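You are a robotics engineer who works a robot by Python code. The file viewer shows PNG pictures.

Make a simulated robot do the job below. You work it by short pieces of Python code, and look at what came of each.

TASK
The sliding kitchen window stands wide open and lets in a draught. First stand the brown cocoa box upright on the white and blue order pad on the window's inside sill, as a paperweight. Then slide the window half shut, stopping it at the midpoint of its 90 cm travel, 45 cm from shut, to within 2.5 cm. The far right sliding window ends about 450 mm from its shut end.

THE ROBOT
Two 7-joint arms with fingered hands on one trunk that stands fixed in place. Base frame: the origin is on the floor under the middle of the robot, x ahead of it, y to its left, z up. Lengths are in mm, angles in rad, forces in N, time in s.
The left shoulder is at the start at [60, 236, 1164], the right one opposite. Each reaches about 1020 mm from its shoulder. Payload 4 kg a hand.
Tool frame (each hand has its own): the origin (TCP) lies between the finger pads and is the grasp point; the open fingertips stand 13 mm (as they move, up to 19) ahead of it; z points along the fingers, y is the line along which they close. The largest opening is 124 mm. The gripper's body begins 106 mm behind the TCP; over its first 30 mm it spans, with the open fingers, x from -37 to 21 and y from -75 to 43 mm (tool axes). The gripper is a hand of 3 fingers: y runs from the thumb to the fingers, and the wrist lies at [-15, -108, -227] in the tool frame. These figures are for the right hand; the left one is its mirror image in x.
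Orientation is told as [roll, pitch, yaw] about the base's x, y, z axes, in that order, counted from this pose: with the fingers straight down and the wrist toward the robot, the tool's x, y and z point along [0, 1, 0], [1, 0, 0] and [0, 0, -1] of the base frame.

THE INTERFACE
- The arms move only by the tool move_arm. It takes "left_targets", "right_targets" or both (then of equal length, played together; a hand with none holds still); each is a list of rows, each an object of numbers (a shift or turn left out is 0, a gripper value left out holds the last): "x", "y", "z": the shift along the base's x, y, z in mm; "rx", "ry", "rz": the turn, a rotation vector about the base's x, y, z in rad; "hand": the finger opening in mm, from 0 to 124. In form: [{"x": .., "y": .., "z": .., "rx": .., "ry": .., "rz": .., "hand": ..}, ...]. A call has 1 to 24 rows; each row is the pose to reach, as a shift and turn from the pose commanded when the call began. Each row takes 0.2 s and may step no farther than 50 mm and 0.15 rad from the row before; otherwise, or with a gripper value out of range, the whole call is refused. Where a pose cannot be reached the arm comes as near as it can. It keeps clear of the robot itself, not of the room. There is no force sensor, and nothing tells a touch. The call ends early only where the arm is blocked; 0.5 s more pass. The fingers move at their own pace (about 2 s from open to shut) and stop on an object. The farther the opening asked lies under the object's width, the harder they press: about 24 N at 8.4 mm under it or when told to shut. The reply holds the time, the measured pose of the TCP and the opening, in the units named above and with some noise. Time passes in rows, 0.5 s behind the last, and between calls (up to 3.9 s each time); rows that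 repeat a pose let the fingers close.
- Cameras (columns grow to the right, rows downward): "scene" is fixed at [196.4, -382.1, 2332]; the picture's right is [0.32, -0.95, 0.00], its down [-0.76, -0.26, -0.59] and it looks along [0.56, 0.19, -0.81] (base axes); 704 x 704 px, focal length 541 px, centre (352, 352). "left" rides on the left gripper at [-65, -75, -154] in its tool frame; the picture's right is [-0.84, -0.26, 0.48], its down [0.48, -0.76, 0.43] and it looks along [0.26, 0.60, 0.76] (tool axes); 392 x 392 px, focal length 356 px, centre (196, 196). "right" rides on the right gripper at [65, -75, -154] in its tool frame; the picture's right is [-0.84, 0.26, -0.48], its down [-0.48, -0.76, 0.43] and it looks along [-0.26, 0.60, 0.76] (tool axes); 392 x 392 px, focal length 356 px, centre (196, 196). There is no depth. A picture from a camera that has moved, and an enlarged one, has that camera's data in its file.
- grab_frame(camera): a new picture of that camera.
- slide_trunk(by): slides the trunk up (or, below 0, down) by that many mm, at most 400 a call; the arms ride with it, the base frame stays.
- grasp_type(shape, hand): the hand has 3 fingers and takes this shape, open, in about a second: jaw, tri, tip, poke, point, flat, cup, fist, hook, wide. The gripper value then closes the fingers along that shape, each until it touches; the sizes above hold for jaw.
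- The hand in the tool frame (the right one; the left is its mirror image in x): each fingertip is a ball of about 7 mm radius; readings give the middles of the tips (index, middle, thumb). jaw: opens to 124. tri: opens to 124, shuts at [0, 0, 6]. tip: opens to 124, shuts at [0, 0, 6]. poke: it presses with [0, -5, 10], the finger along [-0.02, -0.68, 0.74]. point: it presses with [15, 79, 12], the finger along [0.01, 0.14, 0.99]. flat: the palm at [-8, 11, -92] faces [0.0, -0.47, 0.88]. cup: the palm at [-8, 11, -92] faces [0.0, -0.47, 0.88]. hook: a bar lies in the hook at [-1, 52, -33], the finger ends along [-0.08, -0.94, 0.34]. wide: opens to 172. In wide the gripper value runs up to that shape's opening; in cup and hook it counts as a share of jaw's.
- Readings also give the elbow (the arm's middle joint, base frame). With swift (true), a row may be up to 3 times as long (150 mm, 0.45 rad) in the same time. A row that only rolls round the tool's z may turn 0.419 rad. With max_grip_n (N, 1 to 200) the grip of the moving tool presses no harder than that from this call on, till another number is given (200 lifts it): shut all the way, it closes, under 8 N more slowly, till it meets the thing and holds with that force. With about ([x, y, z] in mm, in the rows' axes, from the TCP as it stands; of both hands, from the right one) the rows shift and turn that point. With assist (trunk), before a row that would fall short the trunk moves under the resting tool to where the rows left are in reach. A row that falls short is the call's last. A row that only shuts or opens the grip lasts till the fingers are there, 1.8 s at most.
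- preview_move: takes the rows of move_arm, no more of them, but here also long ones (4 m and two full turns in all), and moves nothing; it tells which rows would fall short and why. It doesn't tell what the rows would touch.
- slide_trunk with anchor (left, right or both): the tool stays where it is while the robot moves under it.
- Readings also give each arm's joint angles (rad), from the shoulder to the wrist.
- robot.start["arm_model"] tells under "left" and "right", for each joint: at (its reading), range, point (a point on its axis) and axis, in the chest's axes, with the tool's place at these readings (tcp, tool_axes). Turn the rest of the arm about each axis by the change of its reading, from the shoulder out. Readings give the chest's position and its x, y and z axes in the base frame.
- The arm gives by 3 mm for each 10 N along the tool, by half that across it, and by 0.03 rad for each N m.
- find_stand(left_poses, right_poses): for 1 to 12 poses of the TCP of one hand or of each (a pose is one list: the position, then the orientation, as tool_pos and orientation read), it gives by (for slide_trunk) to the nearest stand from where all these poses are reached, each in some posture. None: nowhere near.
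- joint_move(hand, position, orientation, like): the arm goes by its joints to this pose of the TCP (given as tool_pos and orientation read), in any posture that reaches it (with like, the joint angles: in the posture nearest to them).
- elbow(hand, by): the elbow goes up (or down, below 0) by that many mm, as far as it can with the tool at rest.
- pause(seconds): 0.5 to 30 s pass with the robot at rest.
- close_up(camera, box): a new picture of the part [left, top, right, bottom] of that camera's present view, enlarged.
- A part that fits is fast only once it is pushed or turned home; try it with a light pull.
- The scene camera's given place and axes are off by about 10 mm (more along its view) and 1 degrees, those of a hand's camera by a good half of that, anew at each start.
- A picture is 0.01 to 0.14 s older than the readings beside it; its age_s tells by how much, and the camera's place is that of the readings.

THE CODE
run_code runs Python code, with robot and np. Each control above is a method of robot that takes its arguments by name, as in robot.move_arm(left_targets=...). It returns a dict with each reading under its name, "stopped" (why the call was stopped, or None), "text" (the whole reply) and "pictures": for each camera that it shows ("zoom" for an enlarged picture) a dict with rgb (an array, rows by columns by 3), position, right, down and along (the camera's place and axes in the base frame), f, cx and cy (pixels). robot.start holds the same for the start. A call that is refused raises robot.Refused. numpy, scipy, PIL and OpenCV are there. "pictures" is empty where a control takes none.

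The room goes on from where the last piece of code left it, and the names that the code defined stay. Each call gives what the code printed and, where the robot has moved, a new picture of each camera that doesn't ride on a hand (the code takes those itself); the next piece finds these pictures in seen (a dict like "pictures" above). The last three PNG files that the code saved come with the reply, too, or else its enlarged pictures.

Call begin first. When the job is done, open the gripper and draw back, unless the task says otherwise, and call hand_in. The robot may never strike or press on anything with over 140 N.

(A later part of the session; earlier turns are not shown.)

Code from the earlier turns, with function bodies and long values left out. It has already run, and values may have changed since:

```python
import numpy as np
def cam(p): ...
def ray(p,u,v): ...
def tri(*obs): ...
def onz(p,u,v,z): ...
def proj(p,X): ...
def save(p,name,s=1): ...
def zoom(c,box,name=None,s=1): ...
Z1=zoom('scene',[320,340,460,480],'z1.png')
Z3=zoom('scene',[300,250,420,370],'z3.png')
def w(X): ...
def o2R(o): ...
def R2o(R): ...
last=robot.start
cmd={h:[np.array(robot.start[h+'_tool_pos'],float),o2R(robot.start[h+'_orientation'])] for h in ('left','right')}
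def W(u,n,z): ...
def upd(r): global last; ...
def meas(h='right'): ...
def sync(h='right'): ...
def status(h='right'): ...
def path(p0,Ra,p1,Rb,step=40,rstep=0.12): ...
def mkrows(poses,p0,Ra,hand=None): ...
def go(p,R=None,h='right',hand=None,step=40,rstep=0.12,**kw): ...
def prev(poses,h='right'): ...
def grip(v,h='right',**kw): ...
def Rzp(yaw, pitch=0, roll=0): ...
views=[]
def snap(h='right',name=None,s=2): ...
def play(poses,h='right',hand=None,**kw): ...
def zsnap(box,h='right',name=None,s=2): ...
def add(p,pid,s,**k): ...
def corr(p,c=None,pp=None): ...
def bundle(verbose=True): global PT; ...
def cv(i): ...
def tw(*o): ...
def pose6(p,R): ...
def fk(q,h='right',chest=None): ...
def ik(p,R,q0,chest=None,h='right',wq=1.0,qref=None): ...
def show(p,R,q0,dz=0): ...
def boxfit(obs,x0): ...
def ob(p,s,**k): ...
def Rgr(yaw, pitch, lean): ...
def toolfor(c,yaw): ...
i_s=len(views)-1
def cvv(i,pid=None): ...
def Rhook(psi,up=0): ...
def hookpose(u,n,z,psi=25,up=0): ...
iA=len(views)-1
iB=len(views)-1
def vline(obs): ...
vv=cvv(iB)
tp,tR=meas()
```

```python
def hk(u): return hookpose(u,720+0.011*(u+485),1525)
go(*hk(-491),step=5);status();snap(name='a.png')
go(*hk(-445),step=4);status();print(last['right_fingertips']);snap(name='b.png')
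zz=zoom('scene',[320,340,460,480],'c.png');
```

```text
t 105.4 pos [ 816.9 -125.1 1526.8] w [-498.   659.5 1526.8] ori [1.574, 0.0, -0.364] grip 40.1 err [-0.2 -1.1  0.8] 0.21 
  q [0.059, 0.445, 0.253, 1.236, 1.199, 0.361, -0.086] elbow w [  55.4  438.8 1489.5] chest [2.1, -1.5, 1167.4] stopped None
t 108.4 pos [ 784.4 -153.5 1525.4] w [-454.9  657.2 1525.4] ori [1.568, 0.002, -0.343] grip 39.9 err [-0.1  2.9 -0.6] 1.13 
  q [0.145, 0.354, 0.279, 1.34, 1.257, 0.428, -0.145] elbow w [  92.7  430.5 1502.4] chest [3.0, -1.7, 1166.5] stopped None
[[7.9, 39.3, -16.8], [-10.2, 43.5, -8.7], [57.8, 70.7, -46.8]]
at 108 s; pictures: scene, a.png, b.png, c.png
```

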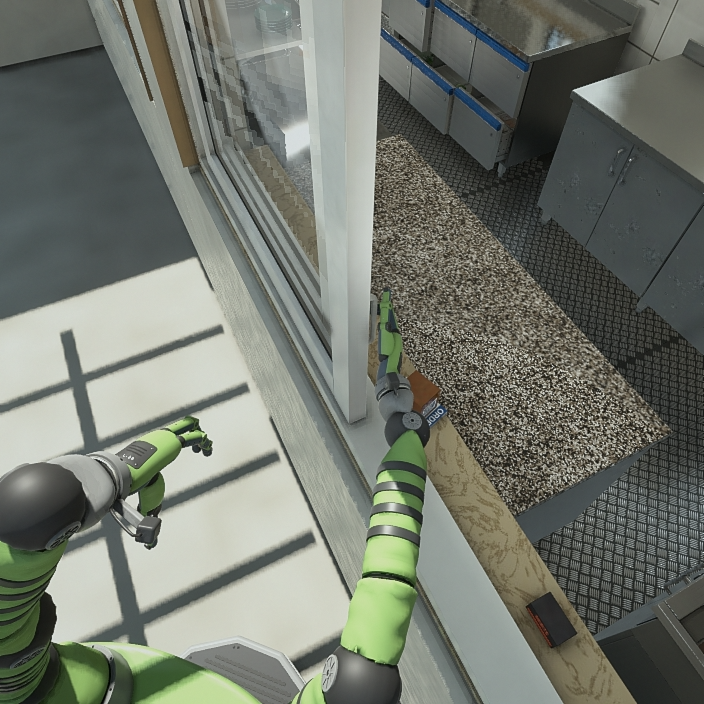

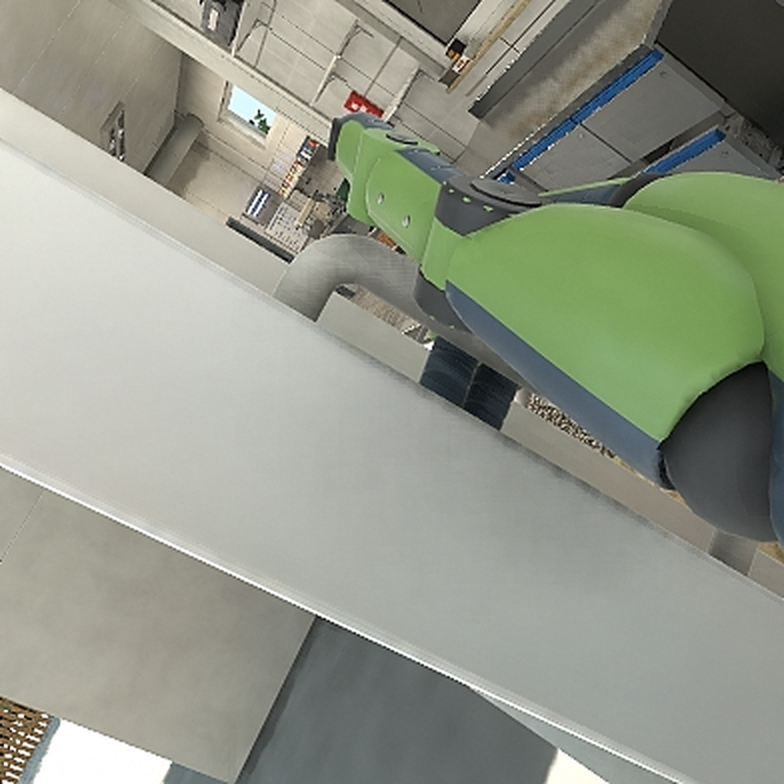

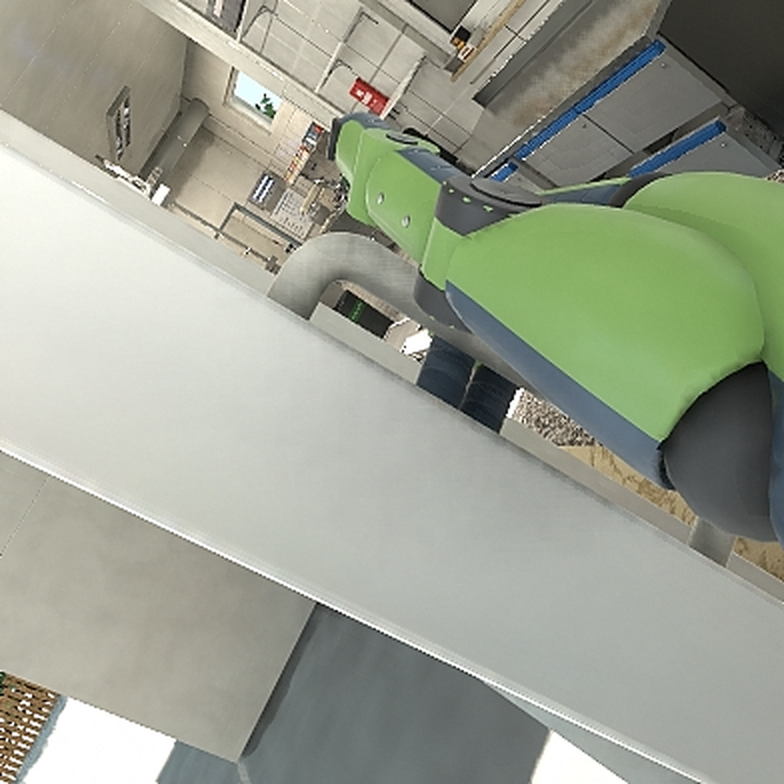

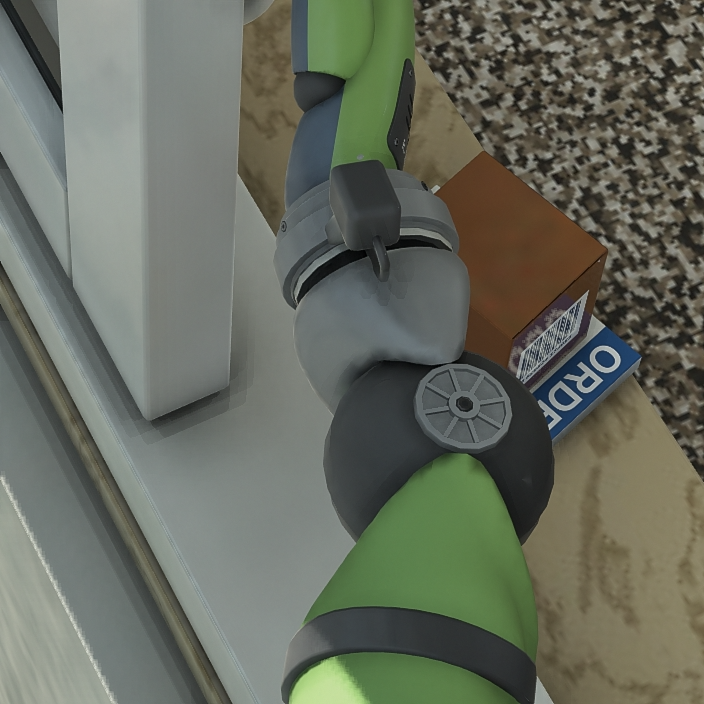

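```python
def sash(z,a,b=None):
    z=dict(z);z['cam']='scene';c=corr(z)
    out=[w(onz(c,*a,1195))]
    if b: out.append(w(onz(c,*b,1195)))
    return np.array(out)
s0=sash(Z1,(117,363),(197,331));s1=sash(zz,(149,421),(230,388));print(s0,s1,s1-s0)
play([hk(u) for u in np.linspace(-445,-240,22)[1:]]);status();print(last['right_fingertips']);snap(name='a.png')
zz=zoom('scene',[340,420,480,560],'b.png');
```

```text
[[-443.5  647.  1195. ]
 [-442.7  689.1 1195. ]] [[-408.8  647.7 1195. ]
 [-408.   689.8 1195. ]] [[34.6  0.6  0. ]
 [34.6  0.7  0. ]]
t 113.2 pos [ 641.2 -299.1 1526.6] w [-250.7  661.6 1526.6] ori [1.569, 0.004, -0.342] grip 40.1 err [2.  2.  0.6] 1.2 
  q [0.419, 0.003, 0.162, 1.648, 1.382, 0.81, -0.223] elbow w [ 197.2  344.4 1535.7] chest [3.1, -0.5, 1168.0] stopped None
[[6.8, 37.5, -16.2], [-10.2, 43.5, -8.7], [57.8, 70.7, -46.8]]
at 113 s; pictures: scene, a.png, b.png
```

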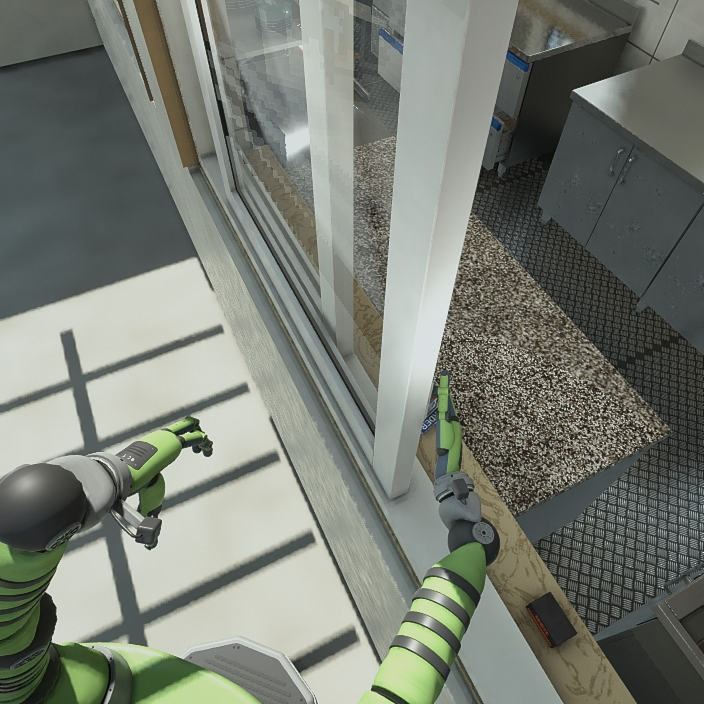

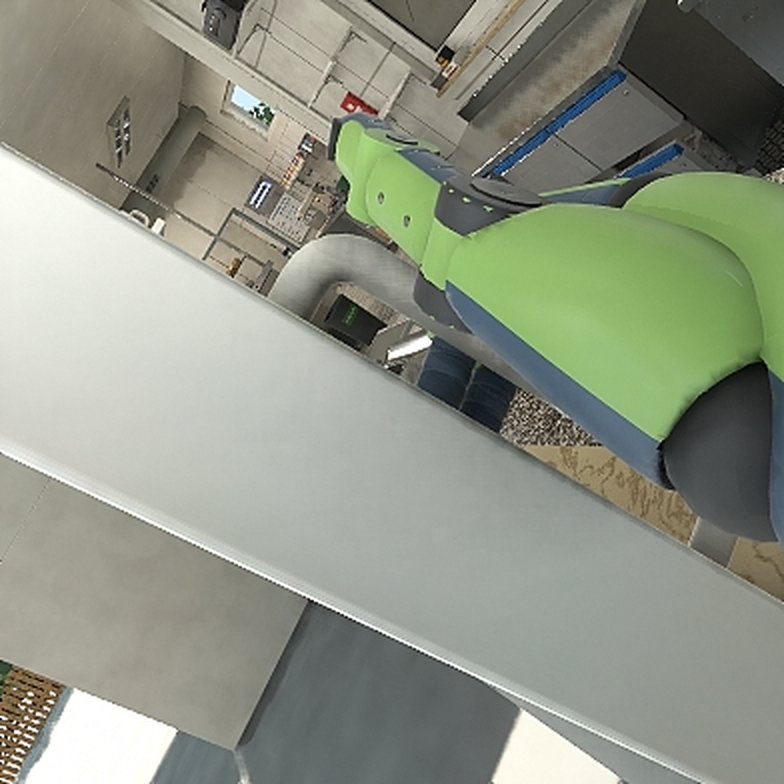

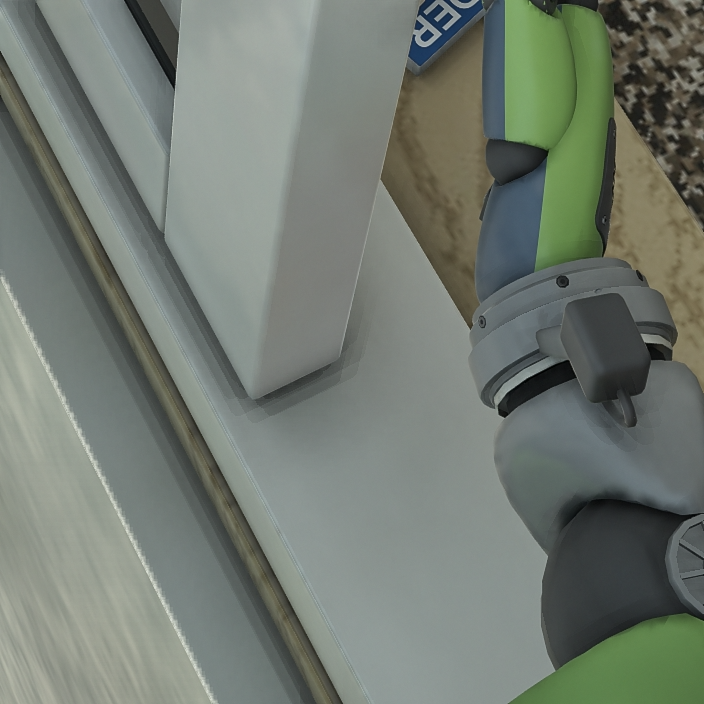

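```python
print(sash(zz,(254,401),(341,359))-s0)
play([hk(u) for u in list(np.linspace(-240,-60,19)[1:])+[-54,-49,-45]]);status();print(last['right_fingertips']);snap(name='a.png')
zz=zoom('scene',[380,510,520,650],'b.png');
```

```text
[[240.1   2.3   0. ]
 [238.9   3.1   0. ]]
t 117.8 pos [ 503.7 -434.1 1525.8] w [ -58.   662.4 1525.8] ori [1.57, 0.004, -0.339] grip 39.7 err [ 2.7  4.5 -0.2] 1.36 
  q [0.592, -0.141, -0.115, 1.67, 1.34, 1.278, -0.192] elbow w [ 223.1  291.8 1543.2] chest [2.9, -0.4, 1168.0] stopped None
[[7.3, 38.5, -17.3], [-10.2, 43.5, -8.7], [57.8, 70.7, -46.8]]
at 118 s; pictures: scene, a.png, b.png
```

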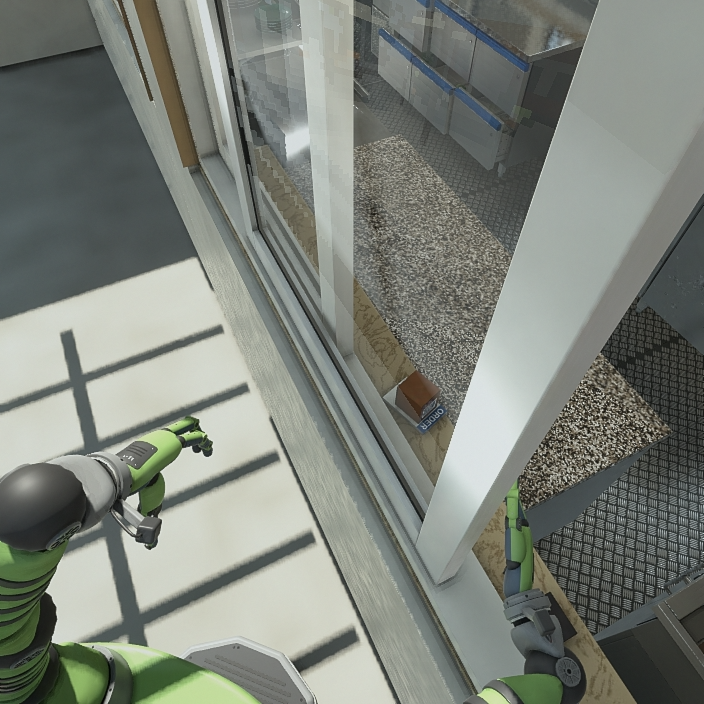

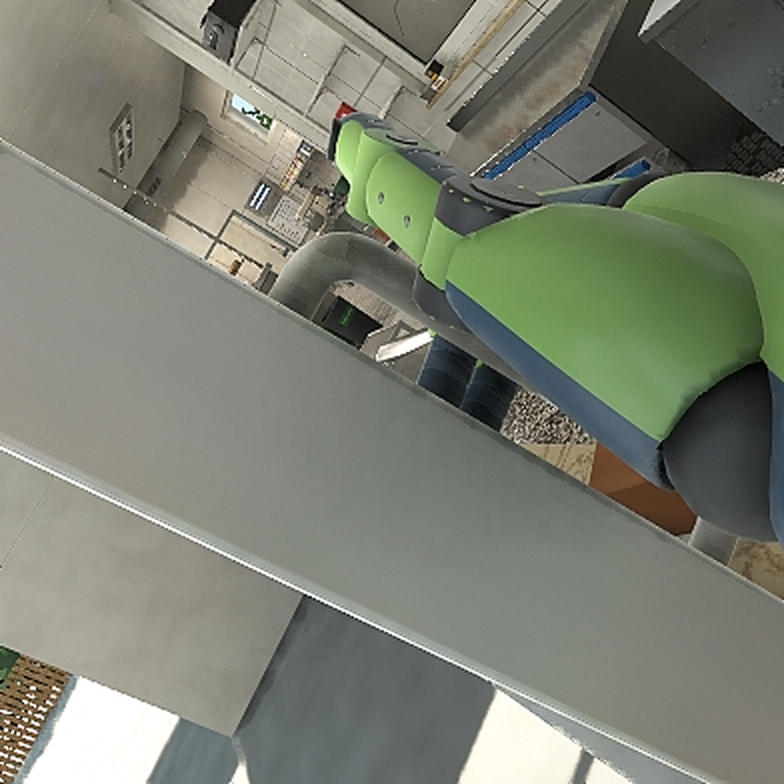

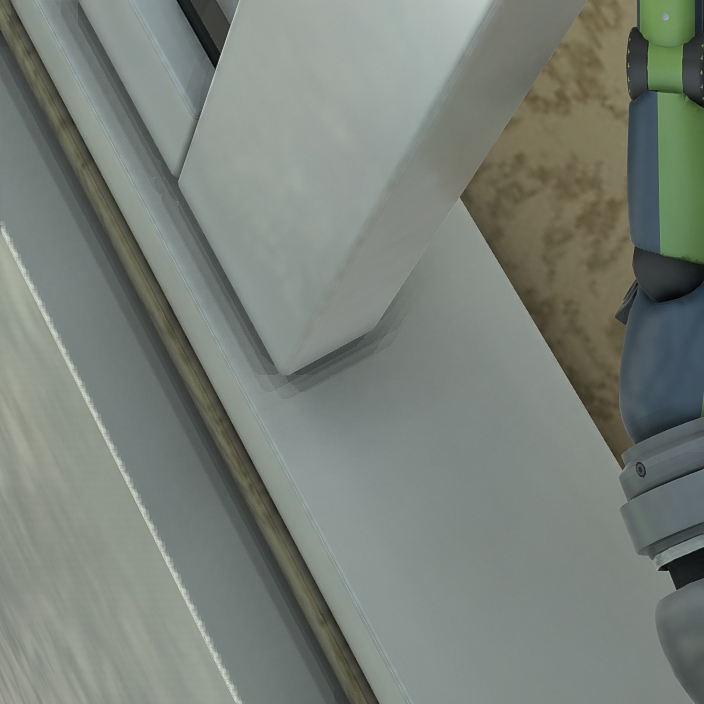

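```python
d=sash(zz,(285,377),(376,328))-s0;print(d,'by hand',34.6+(-58.0+454.9))
rem=451-np.mean([d[:,0].mean(),34.6+(-58.0+454.9)]);print(rem)
uf=-45+rem
play([hk(u) for u in np.linspace(-45,uf,8)[1:]]);status()
zz=zoom('scene',[380,510,520,650],'b.png');
```

```text
[[433.4   4.4   0. ]
 [432.3   4.4   0. ]] by hand 431.5
18.811595738301094
t 119.8 pos [ 490.9 -448.2 1526.8] w [ -39.   663.6 1526.8] ori [1.572, 0.002, -0.339] grip 39.7 err [3.3 3.7 0.8] 1.35 
  q [0.607, -0.141, -0.147, 1.656, 1.339, 1.328, -0.19] elbow w [ 225.7  291.3 1543.1] chest [3.0, -0.4, 1168.0] stopped None
at 120 s; pictures: scene, b.png
```

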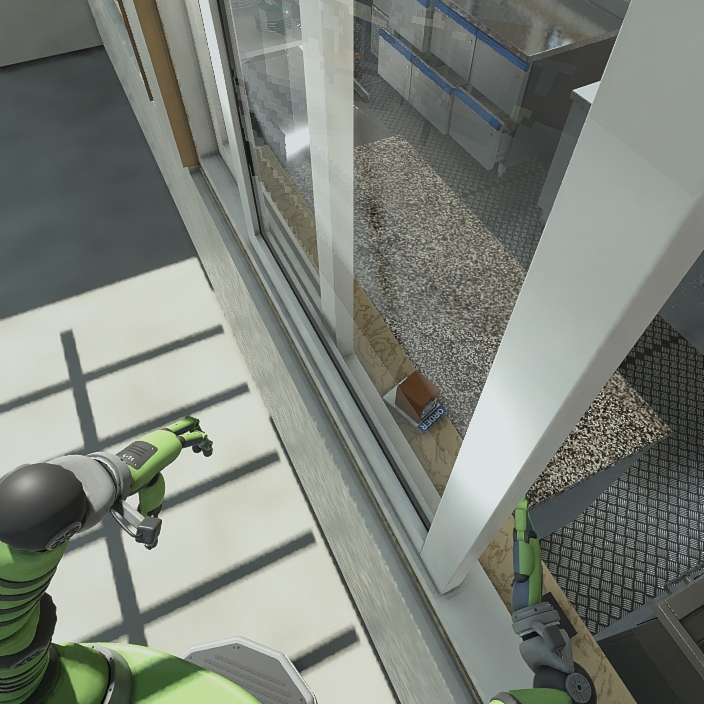

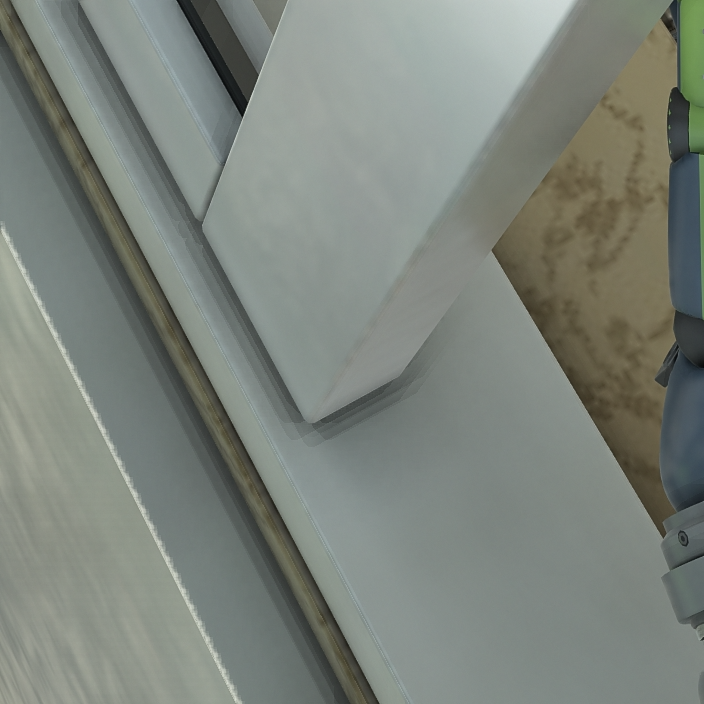

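```python
print(sash(zz,(311,424),(402,375))-s0)
n0=720+0.011*(uf+485)
go(*hookpose(uf-15,n0+1,1525),step=4);status()
go(*hookpose(uf-15,n0+48,1525),step=8);status();snap(name='a.png')
go(*hookpose(95,n0+48,1525),step=20);status();snap(name='b.png')
zz=zoom('scene',[380,510,520,650],'c.png');
P=path(*cmd['right'],*hookpose(110,540,1525,psi=0))
P+=path(*P[-1],W(73,430,1560),Rzp(0))
prev(P)
q=np.array(last['right_joint angles'])
for p,R in P[::2]: q=show(p,R,q,5)
```

```text
[[452.7   4.8   0. ]
 [451.8   4.4   0. ]]
t 121.3 pos [ 498.8 -442.  1527.6] w [ -49.   664.7 1527.6] ori [1.572, 0.002, -0.362] grip 39.6 err [-0.3  0.2  1.6] 0.14 
  q [0.595, -0.148, -0.127, 1.676, 1.346, 1.272, -0.195] elbow w [ 228.1  289.3 1546.4] chest [0.6, -1.4, 1167.2] stopped None
t 123.3 pos [ 532.  -476.7 1526.9] w [ -48.6  712.7 1526.9] ori [1.572, 0.002, -0.362] grip 40.1 err [ 0.1 -0.9  0.9] 0.14 
  q [0.599, -0.028, -0.145, 1.522, 1.353, 1.299, -0.166] elbow w [ 213.7  332.3 1535.3] chest [0.8, -1.5, 1167.2] stopped None
t 125.2 pos [ 433.1 -572.4 1526.8] w [  89.   712.2 1526.8] ori [1.57, 0.002, -0.362] grip 40.1 err [-1.2 -1.6  0.8] 0.13 
  q [0.759, 0.019, -0.328, 1.381, 1.403, 1.649, -0.14] elbow w [ 223.4  350.8 1528.7] chest [0.7, -1.8, 1167.2] stopped None
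every row is in reach
right fingertips at the last pose, as now bent (base frame): [[287.0, -352.0, 1578.0], [291.0, -369.0, 1570.0], [318.0, -301.0, 1608.0]]
err 0.0 [0.76, -0.12, -0.31, 1.57, 1.37, 1.56, -0.19] elbow [ 228.1  298.4 1543.3] wrist [ 335.6  654.7 1510.9]
err 0.0 [0.83, -0.4, -0.25, 1.87, 1.34, 1.41, -0.22] elbow [ 221.3  188.3 1554.4] wrist [ 326.7  544.  1510.9]
err 0.0 [0.92, -0.67, -0.22, 2.1, 1.33, 1.31, -0.19] elbow [ 188.6   83.4 1540.8] wrist [ 312.6  434.4 1510.9]
err 0.0 [0.97, -0.79, -0.2, 2.12, 1.25, 1.32, -0.17] elbow [ 165.7   41.1 1527.1] wrist [ 308.3  386.3 1531.5]
err 0.0 [0.96, -0.76, -0.18, 1.99, 1.12, 1.39, -0.22] elbow [ 170.4   52.7 1531.8] wrist [ 310.7  396.1 1574.7]
err 0.0 [0.96, -0.73, -0.13, 1.86, 0.99, 1.46, -0.28] elbow [ 172.7   63.  1535.8] wrist [ 304.1  402.6 1619. ]
err 0.0 [0.96, -0.71, -0.07, 1.74, 0.87, 1.52, -0.34] elbow [ 172.7   71.9 1539.2] wrist [ 288.6  404.9 1662.2]
err 0.0 [0.96, -0.7, 0.0, 1.63, 0.75, 1.57, -0.4] elbow [ 170.2   78.8 1542.1] wrist [ 265.2  402.5 1702.3]
err 0.0 [0.98, -0.69, 0.09, 1.53, 0.63, 1.62, -0.48] elbow [ 165.3   83.2 1544.3] wrist [ 235.   395.2 1737.4]
err 0.0 [0.99, -0.69, 0.18, 1.46, 0.5, 1.66, -0.56] elbow [ 157.9   84.3 1545.4] wrist [ 199.5  382.8 1766. ]
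err 0.0 [1.01, -0.7, 0.28, 1.4, 0.38, 1.69, -0.66] elbow [ 148.3   81.1 1545.2] wrist [ 160.7  365.7 1786.7]
at 125 s; pictures: scene, a.png, b.png, c.png
```

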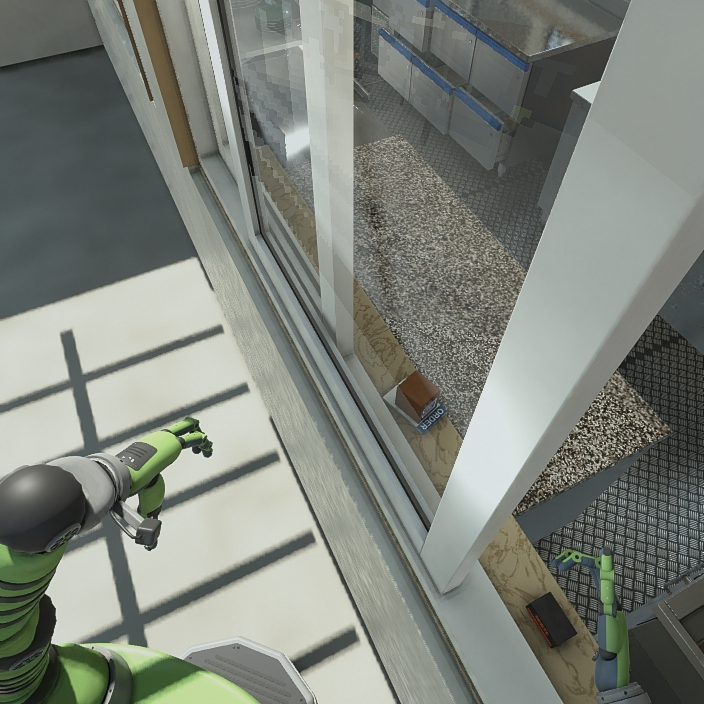

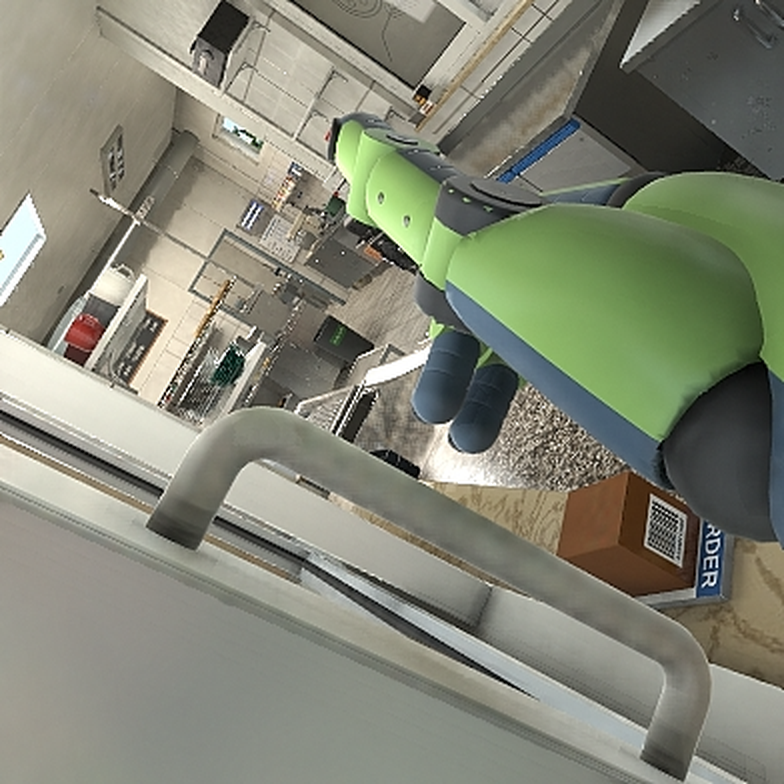

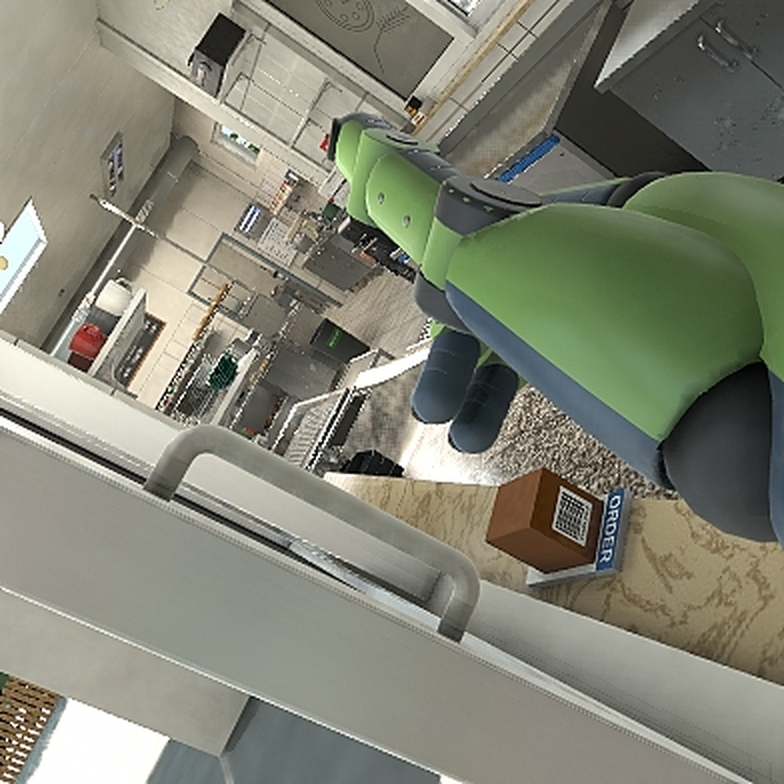

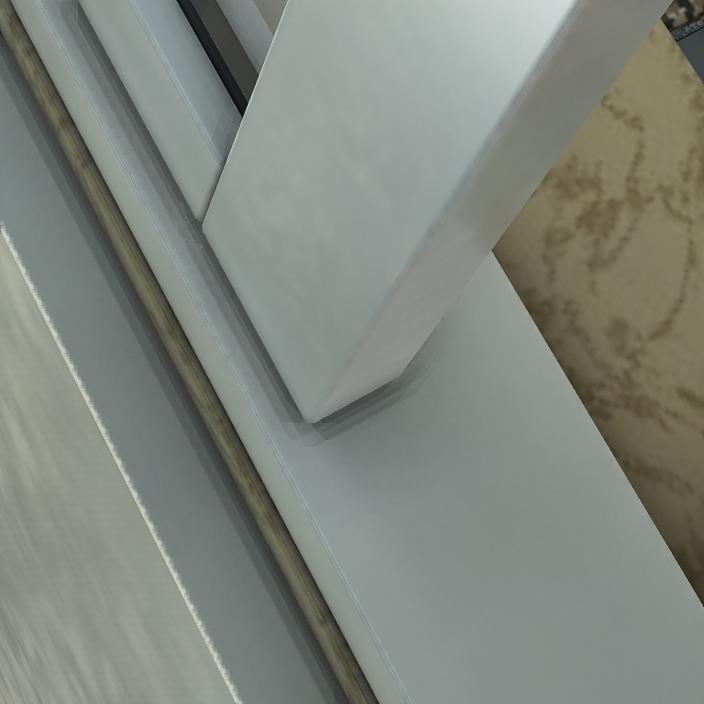

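```python
P1=path(*cmd['right'],*hookpose(110,540,1525,psi=0),25,0.08)
play(P1);status()
go(W(73,430,1560),Rzp(0),step=30,rstep=0.1);status()
upd(robot.grasp_type(shape='jaw',hand='right'));upd(robot.pause(seconds=3));status()
snap(name='a.png')
zz=zoom('scene',[380,510,520,650],'b.png');zb=zoom('scene',[365,350,465,450],'c.png');
```

```text
t 128.0 pos [ 281.9 -403.3 1526.6] w [  79.4  485.6 1526.6] ori [1.569, -0.004, -0.801] grip 40.1 err [-3.4  0.1  0.6] 0.28 
  q [0.934, -0.826, -0.218, 2.185, 1.297, 1.25, -0.129] elbow w [ 173.5   25.9 1519.7] chest [-1.3, -1.1, 1167.6] stopped None
t 132.2 pos [ 246.8 -359.4 1560.5] w [  73.9  429.7 1560.5] ori [0.001, -0.004, 0.001] grip 40.1 err [-0.9 -0.4  0.5] 0.24 
  q [0.946, -0.684, 0.288, 1.395, 0.332, 1.67, -0.611] elbow w [ 164.3   84.6 1542.3] chest [-1.1, -1.0, 1167.1] stopped None
t 136.2 pos [ 246.8 -359.4 1560.5] w [  73.9  429.7 1560.5] ori [0.001, -0.002, 0.001] grip 120.0 err [-0.9 -0.4  0.5] 0.14 
  q [0.946, -0.684, 0.288, 1.395, 0.33, 1.67, -0.611] elbow w [ 164.3   84.6 1542.3] chest [-1.1, -1.0, 1167.1] stopped None
at 136 s; pictures: scene, a.png, b.png, c.png
```

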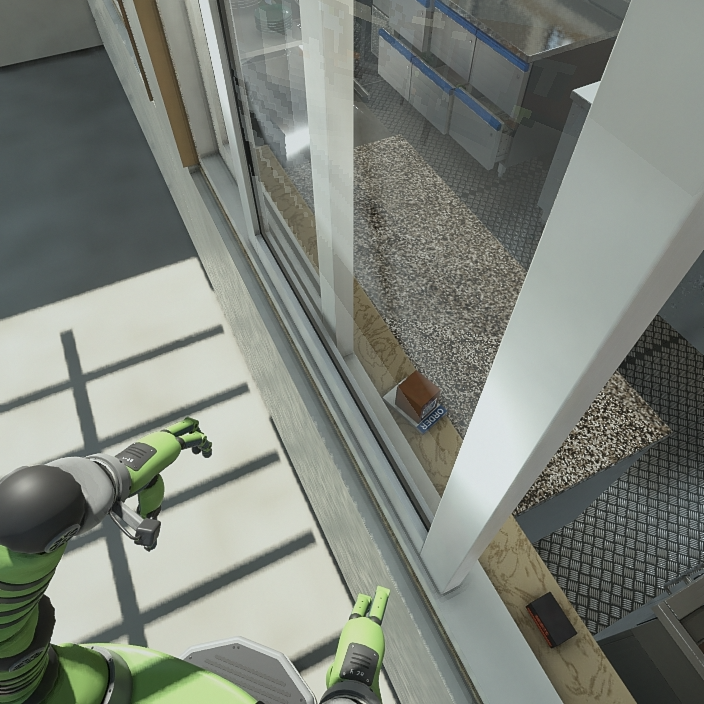

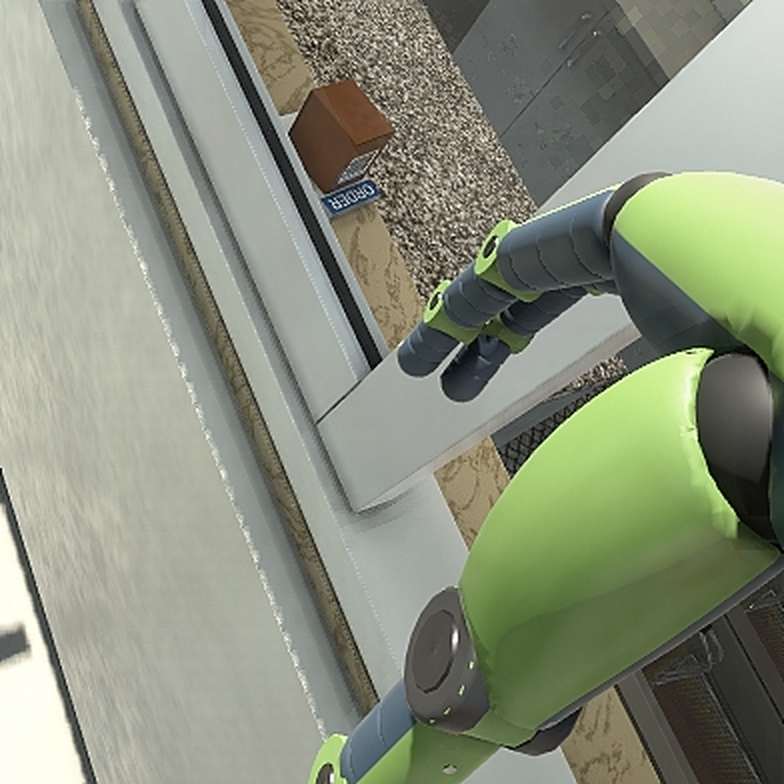

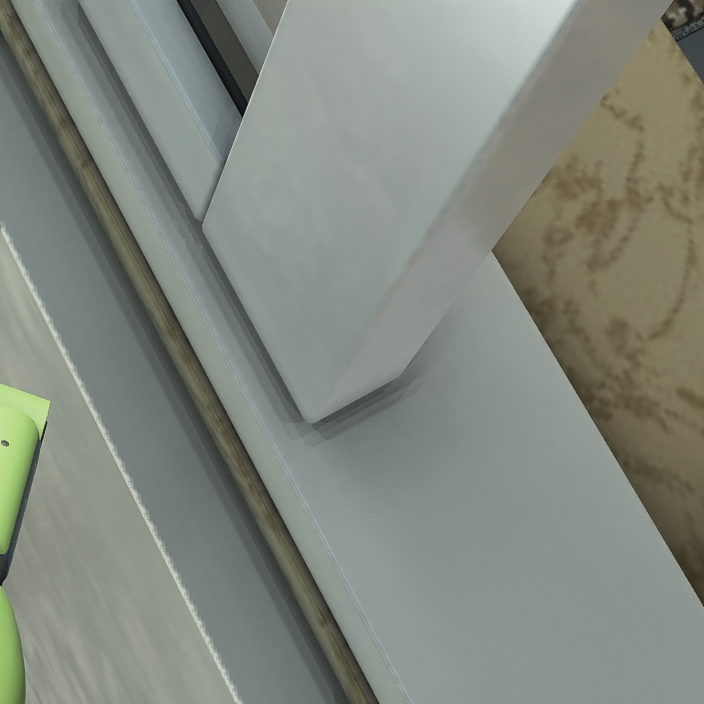

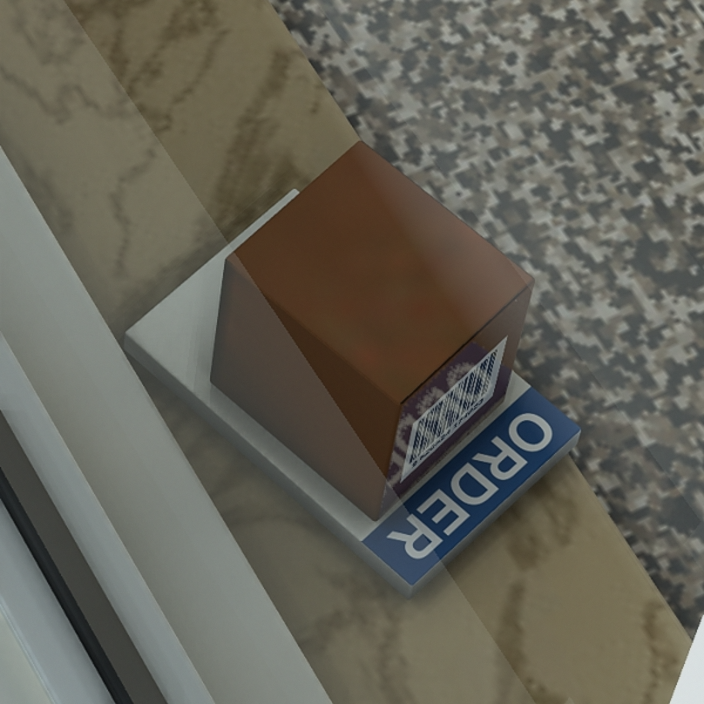

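```python
a=sash(zz,(311,424),(402,375));b=w(onz(corr(views[-1]),356/2,513/2,1195))
print('edge by scene',a[:,0],'by hand camera',b[0],'travel',(a-s0)[:,0])
e=np.mean([a[0,0],a[1,0],b[0]])
print('gap to seal',w(PT['s1'])[0]-e,'gap to jamb',w(PT['j1'])[0]-e)
grip(124);status()
```

```text
edge by scene [9.3 9.1] by hand camera 10.928547978961925 travel [452.7 451.8]
gap to seal 454.7020585052491 gap to jamb 460.1272486751478
t 136.4 pos [ 246.8 -359.4 1560.5] w [  73.9  429.7 1560.5] ori [0.001, -0.002, 0.001] grip 120.0 err [-0.9 -0.4  0.5] 0.14 
  q [0.946, -0.684, 0.288, 1.395, 0.33, 1.67, -0.611] elbow w [ 164.3   84.6 1542.3] chest [-1.1, -1.0, 1167.1] stopped None
at 136 s; pictures: scene
```

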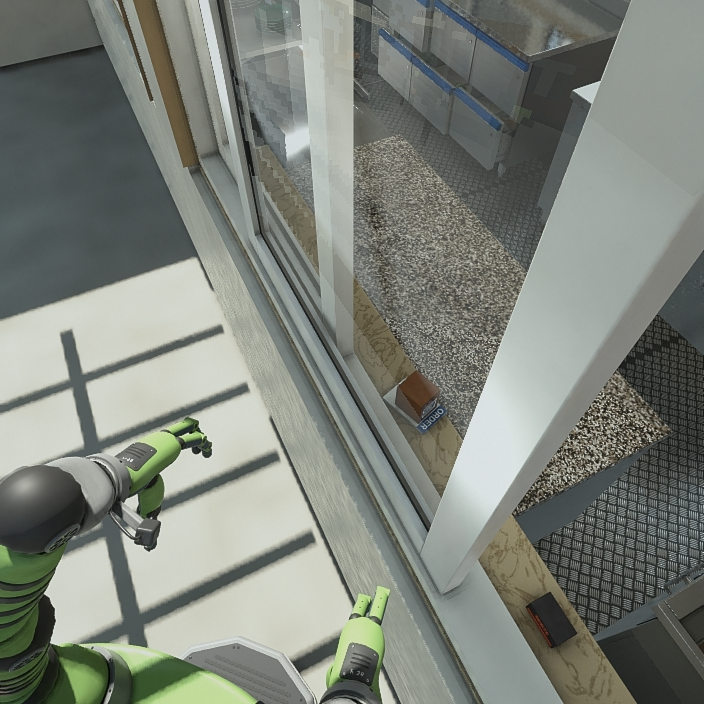

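Request:
hand_in()

```text
Handed in.
```

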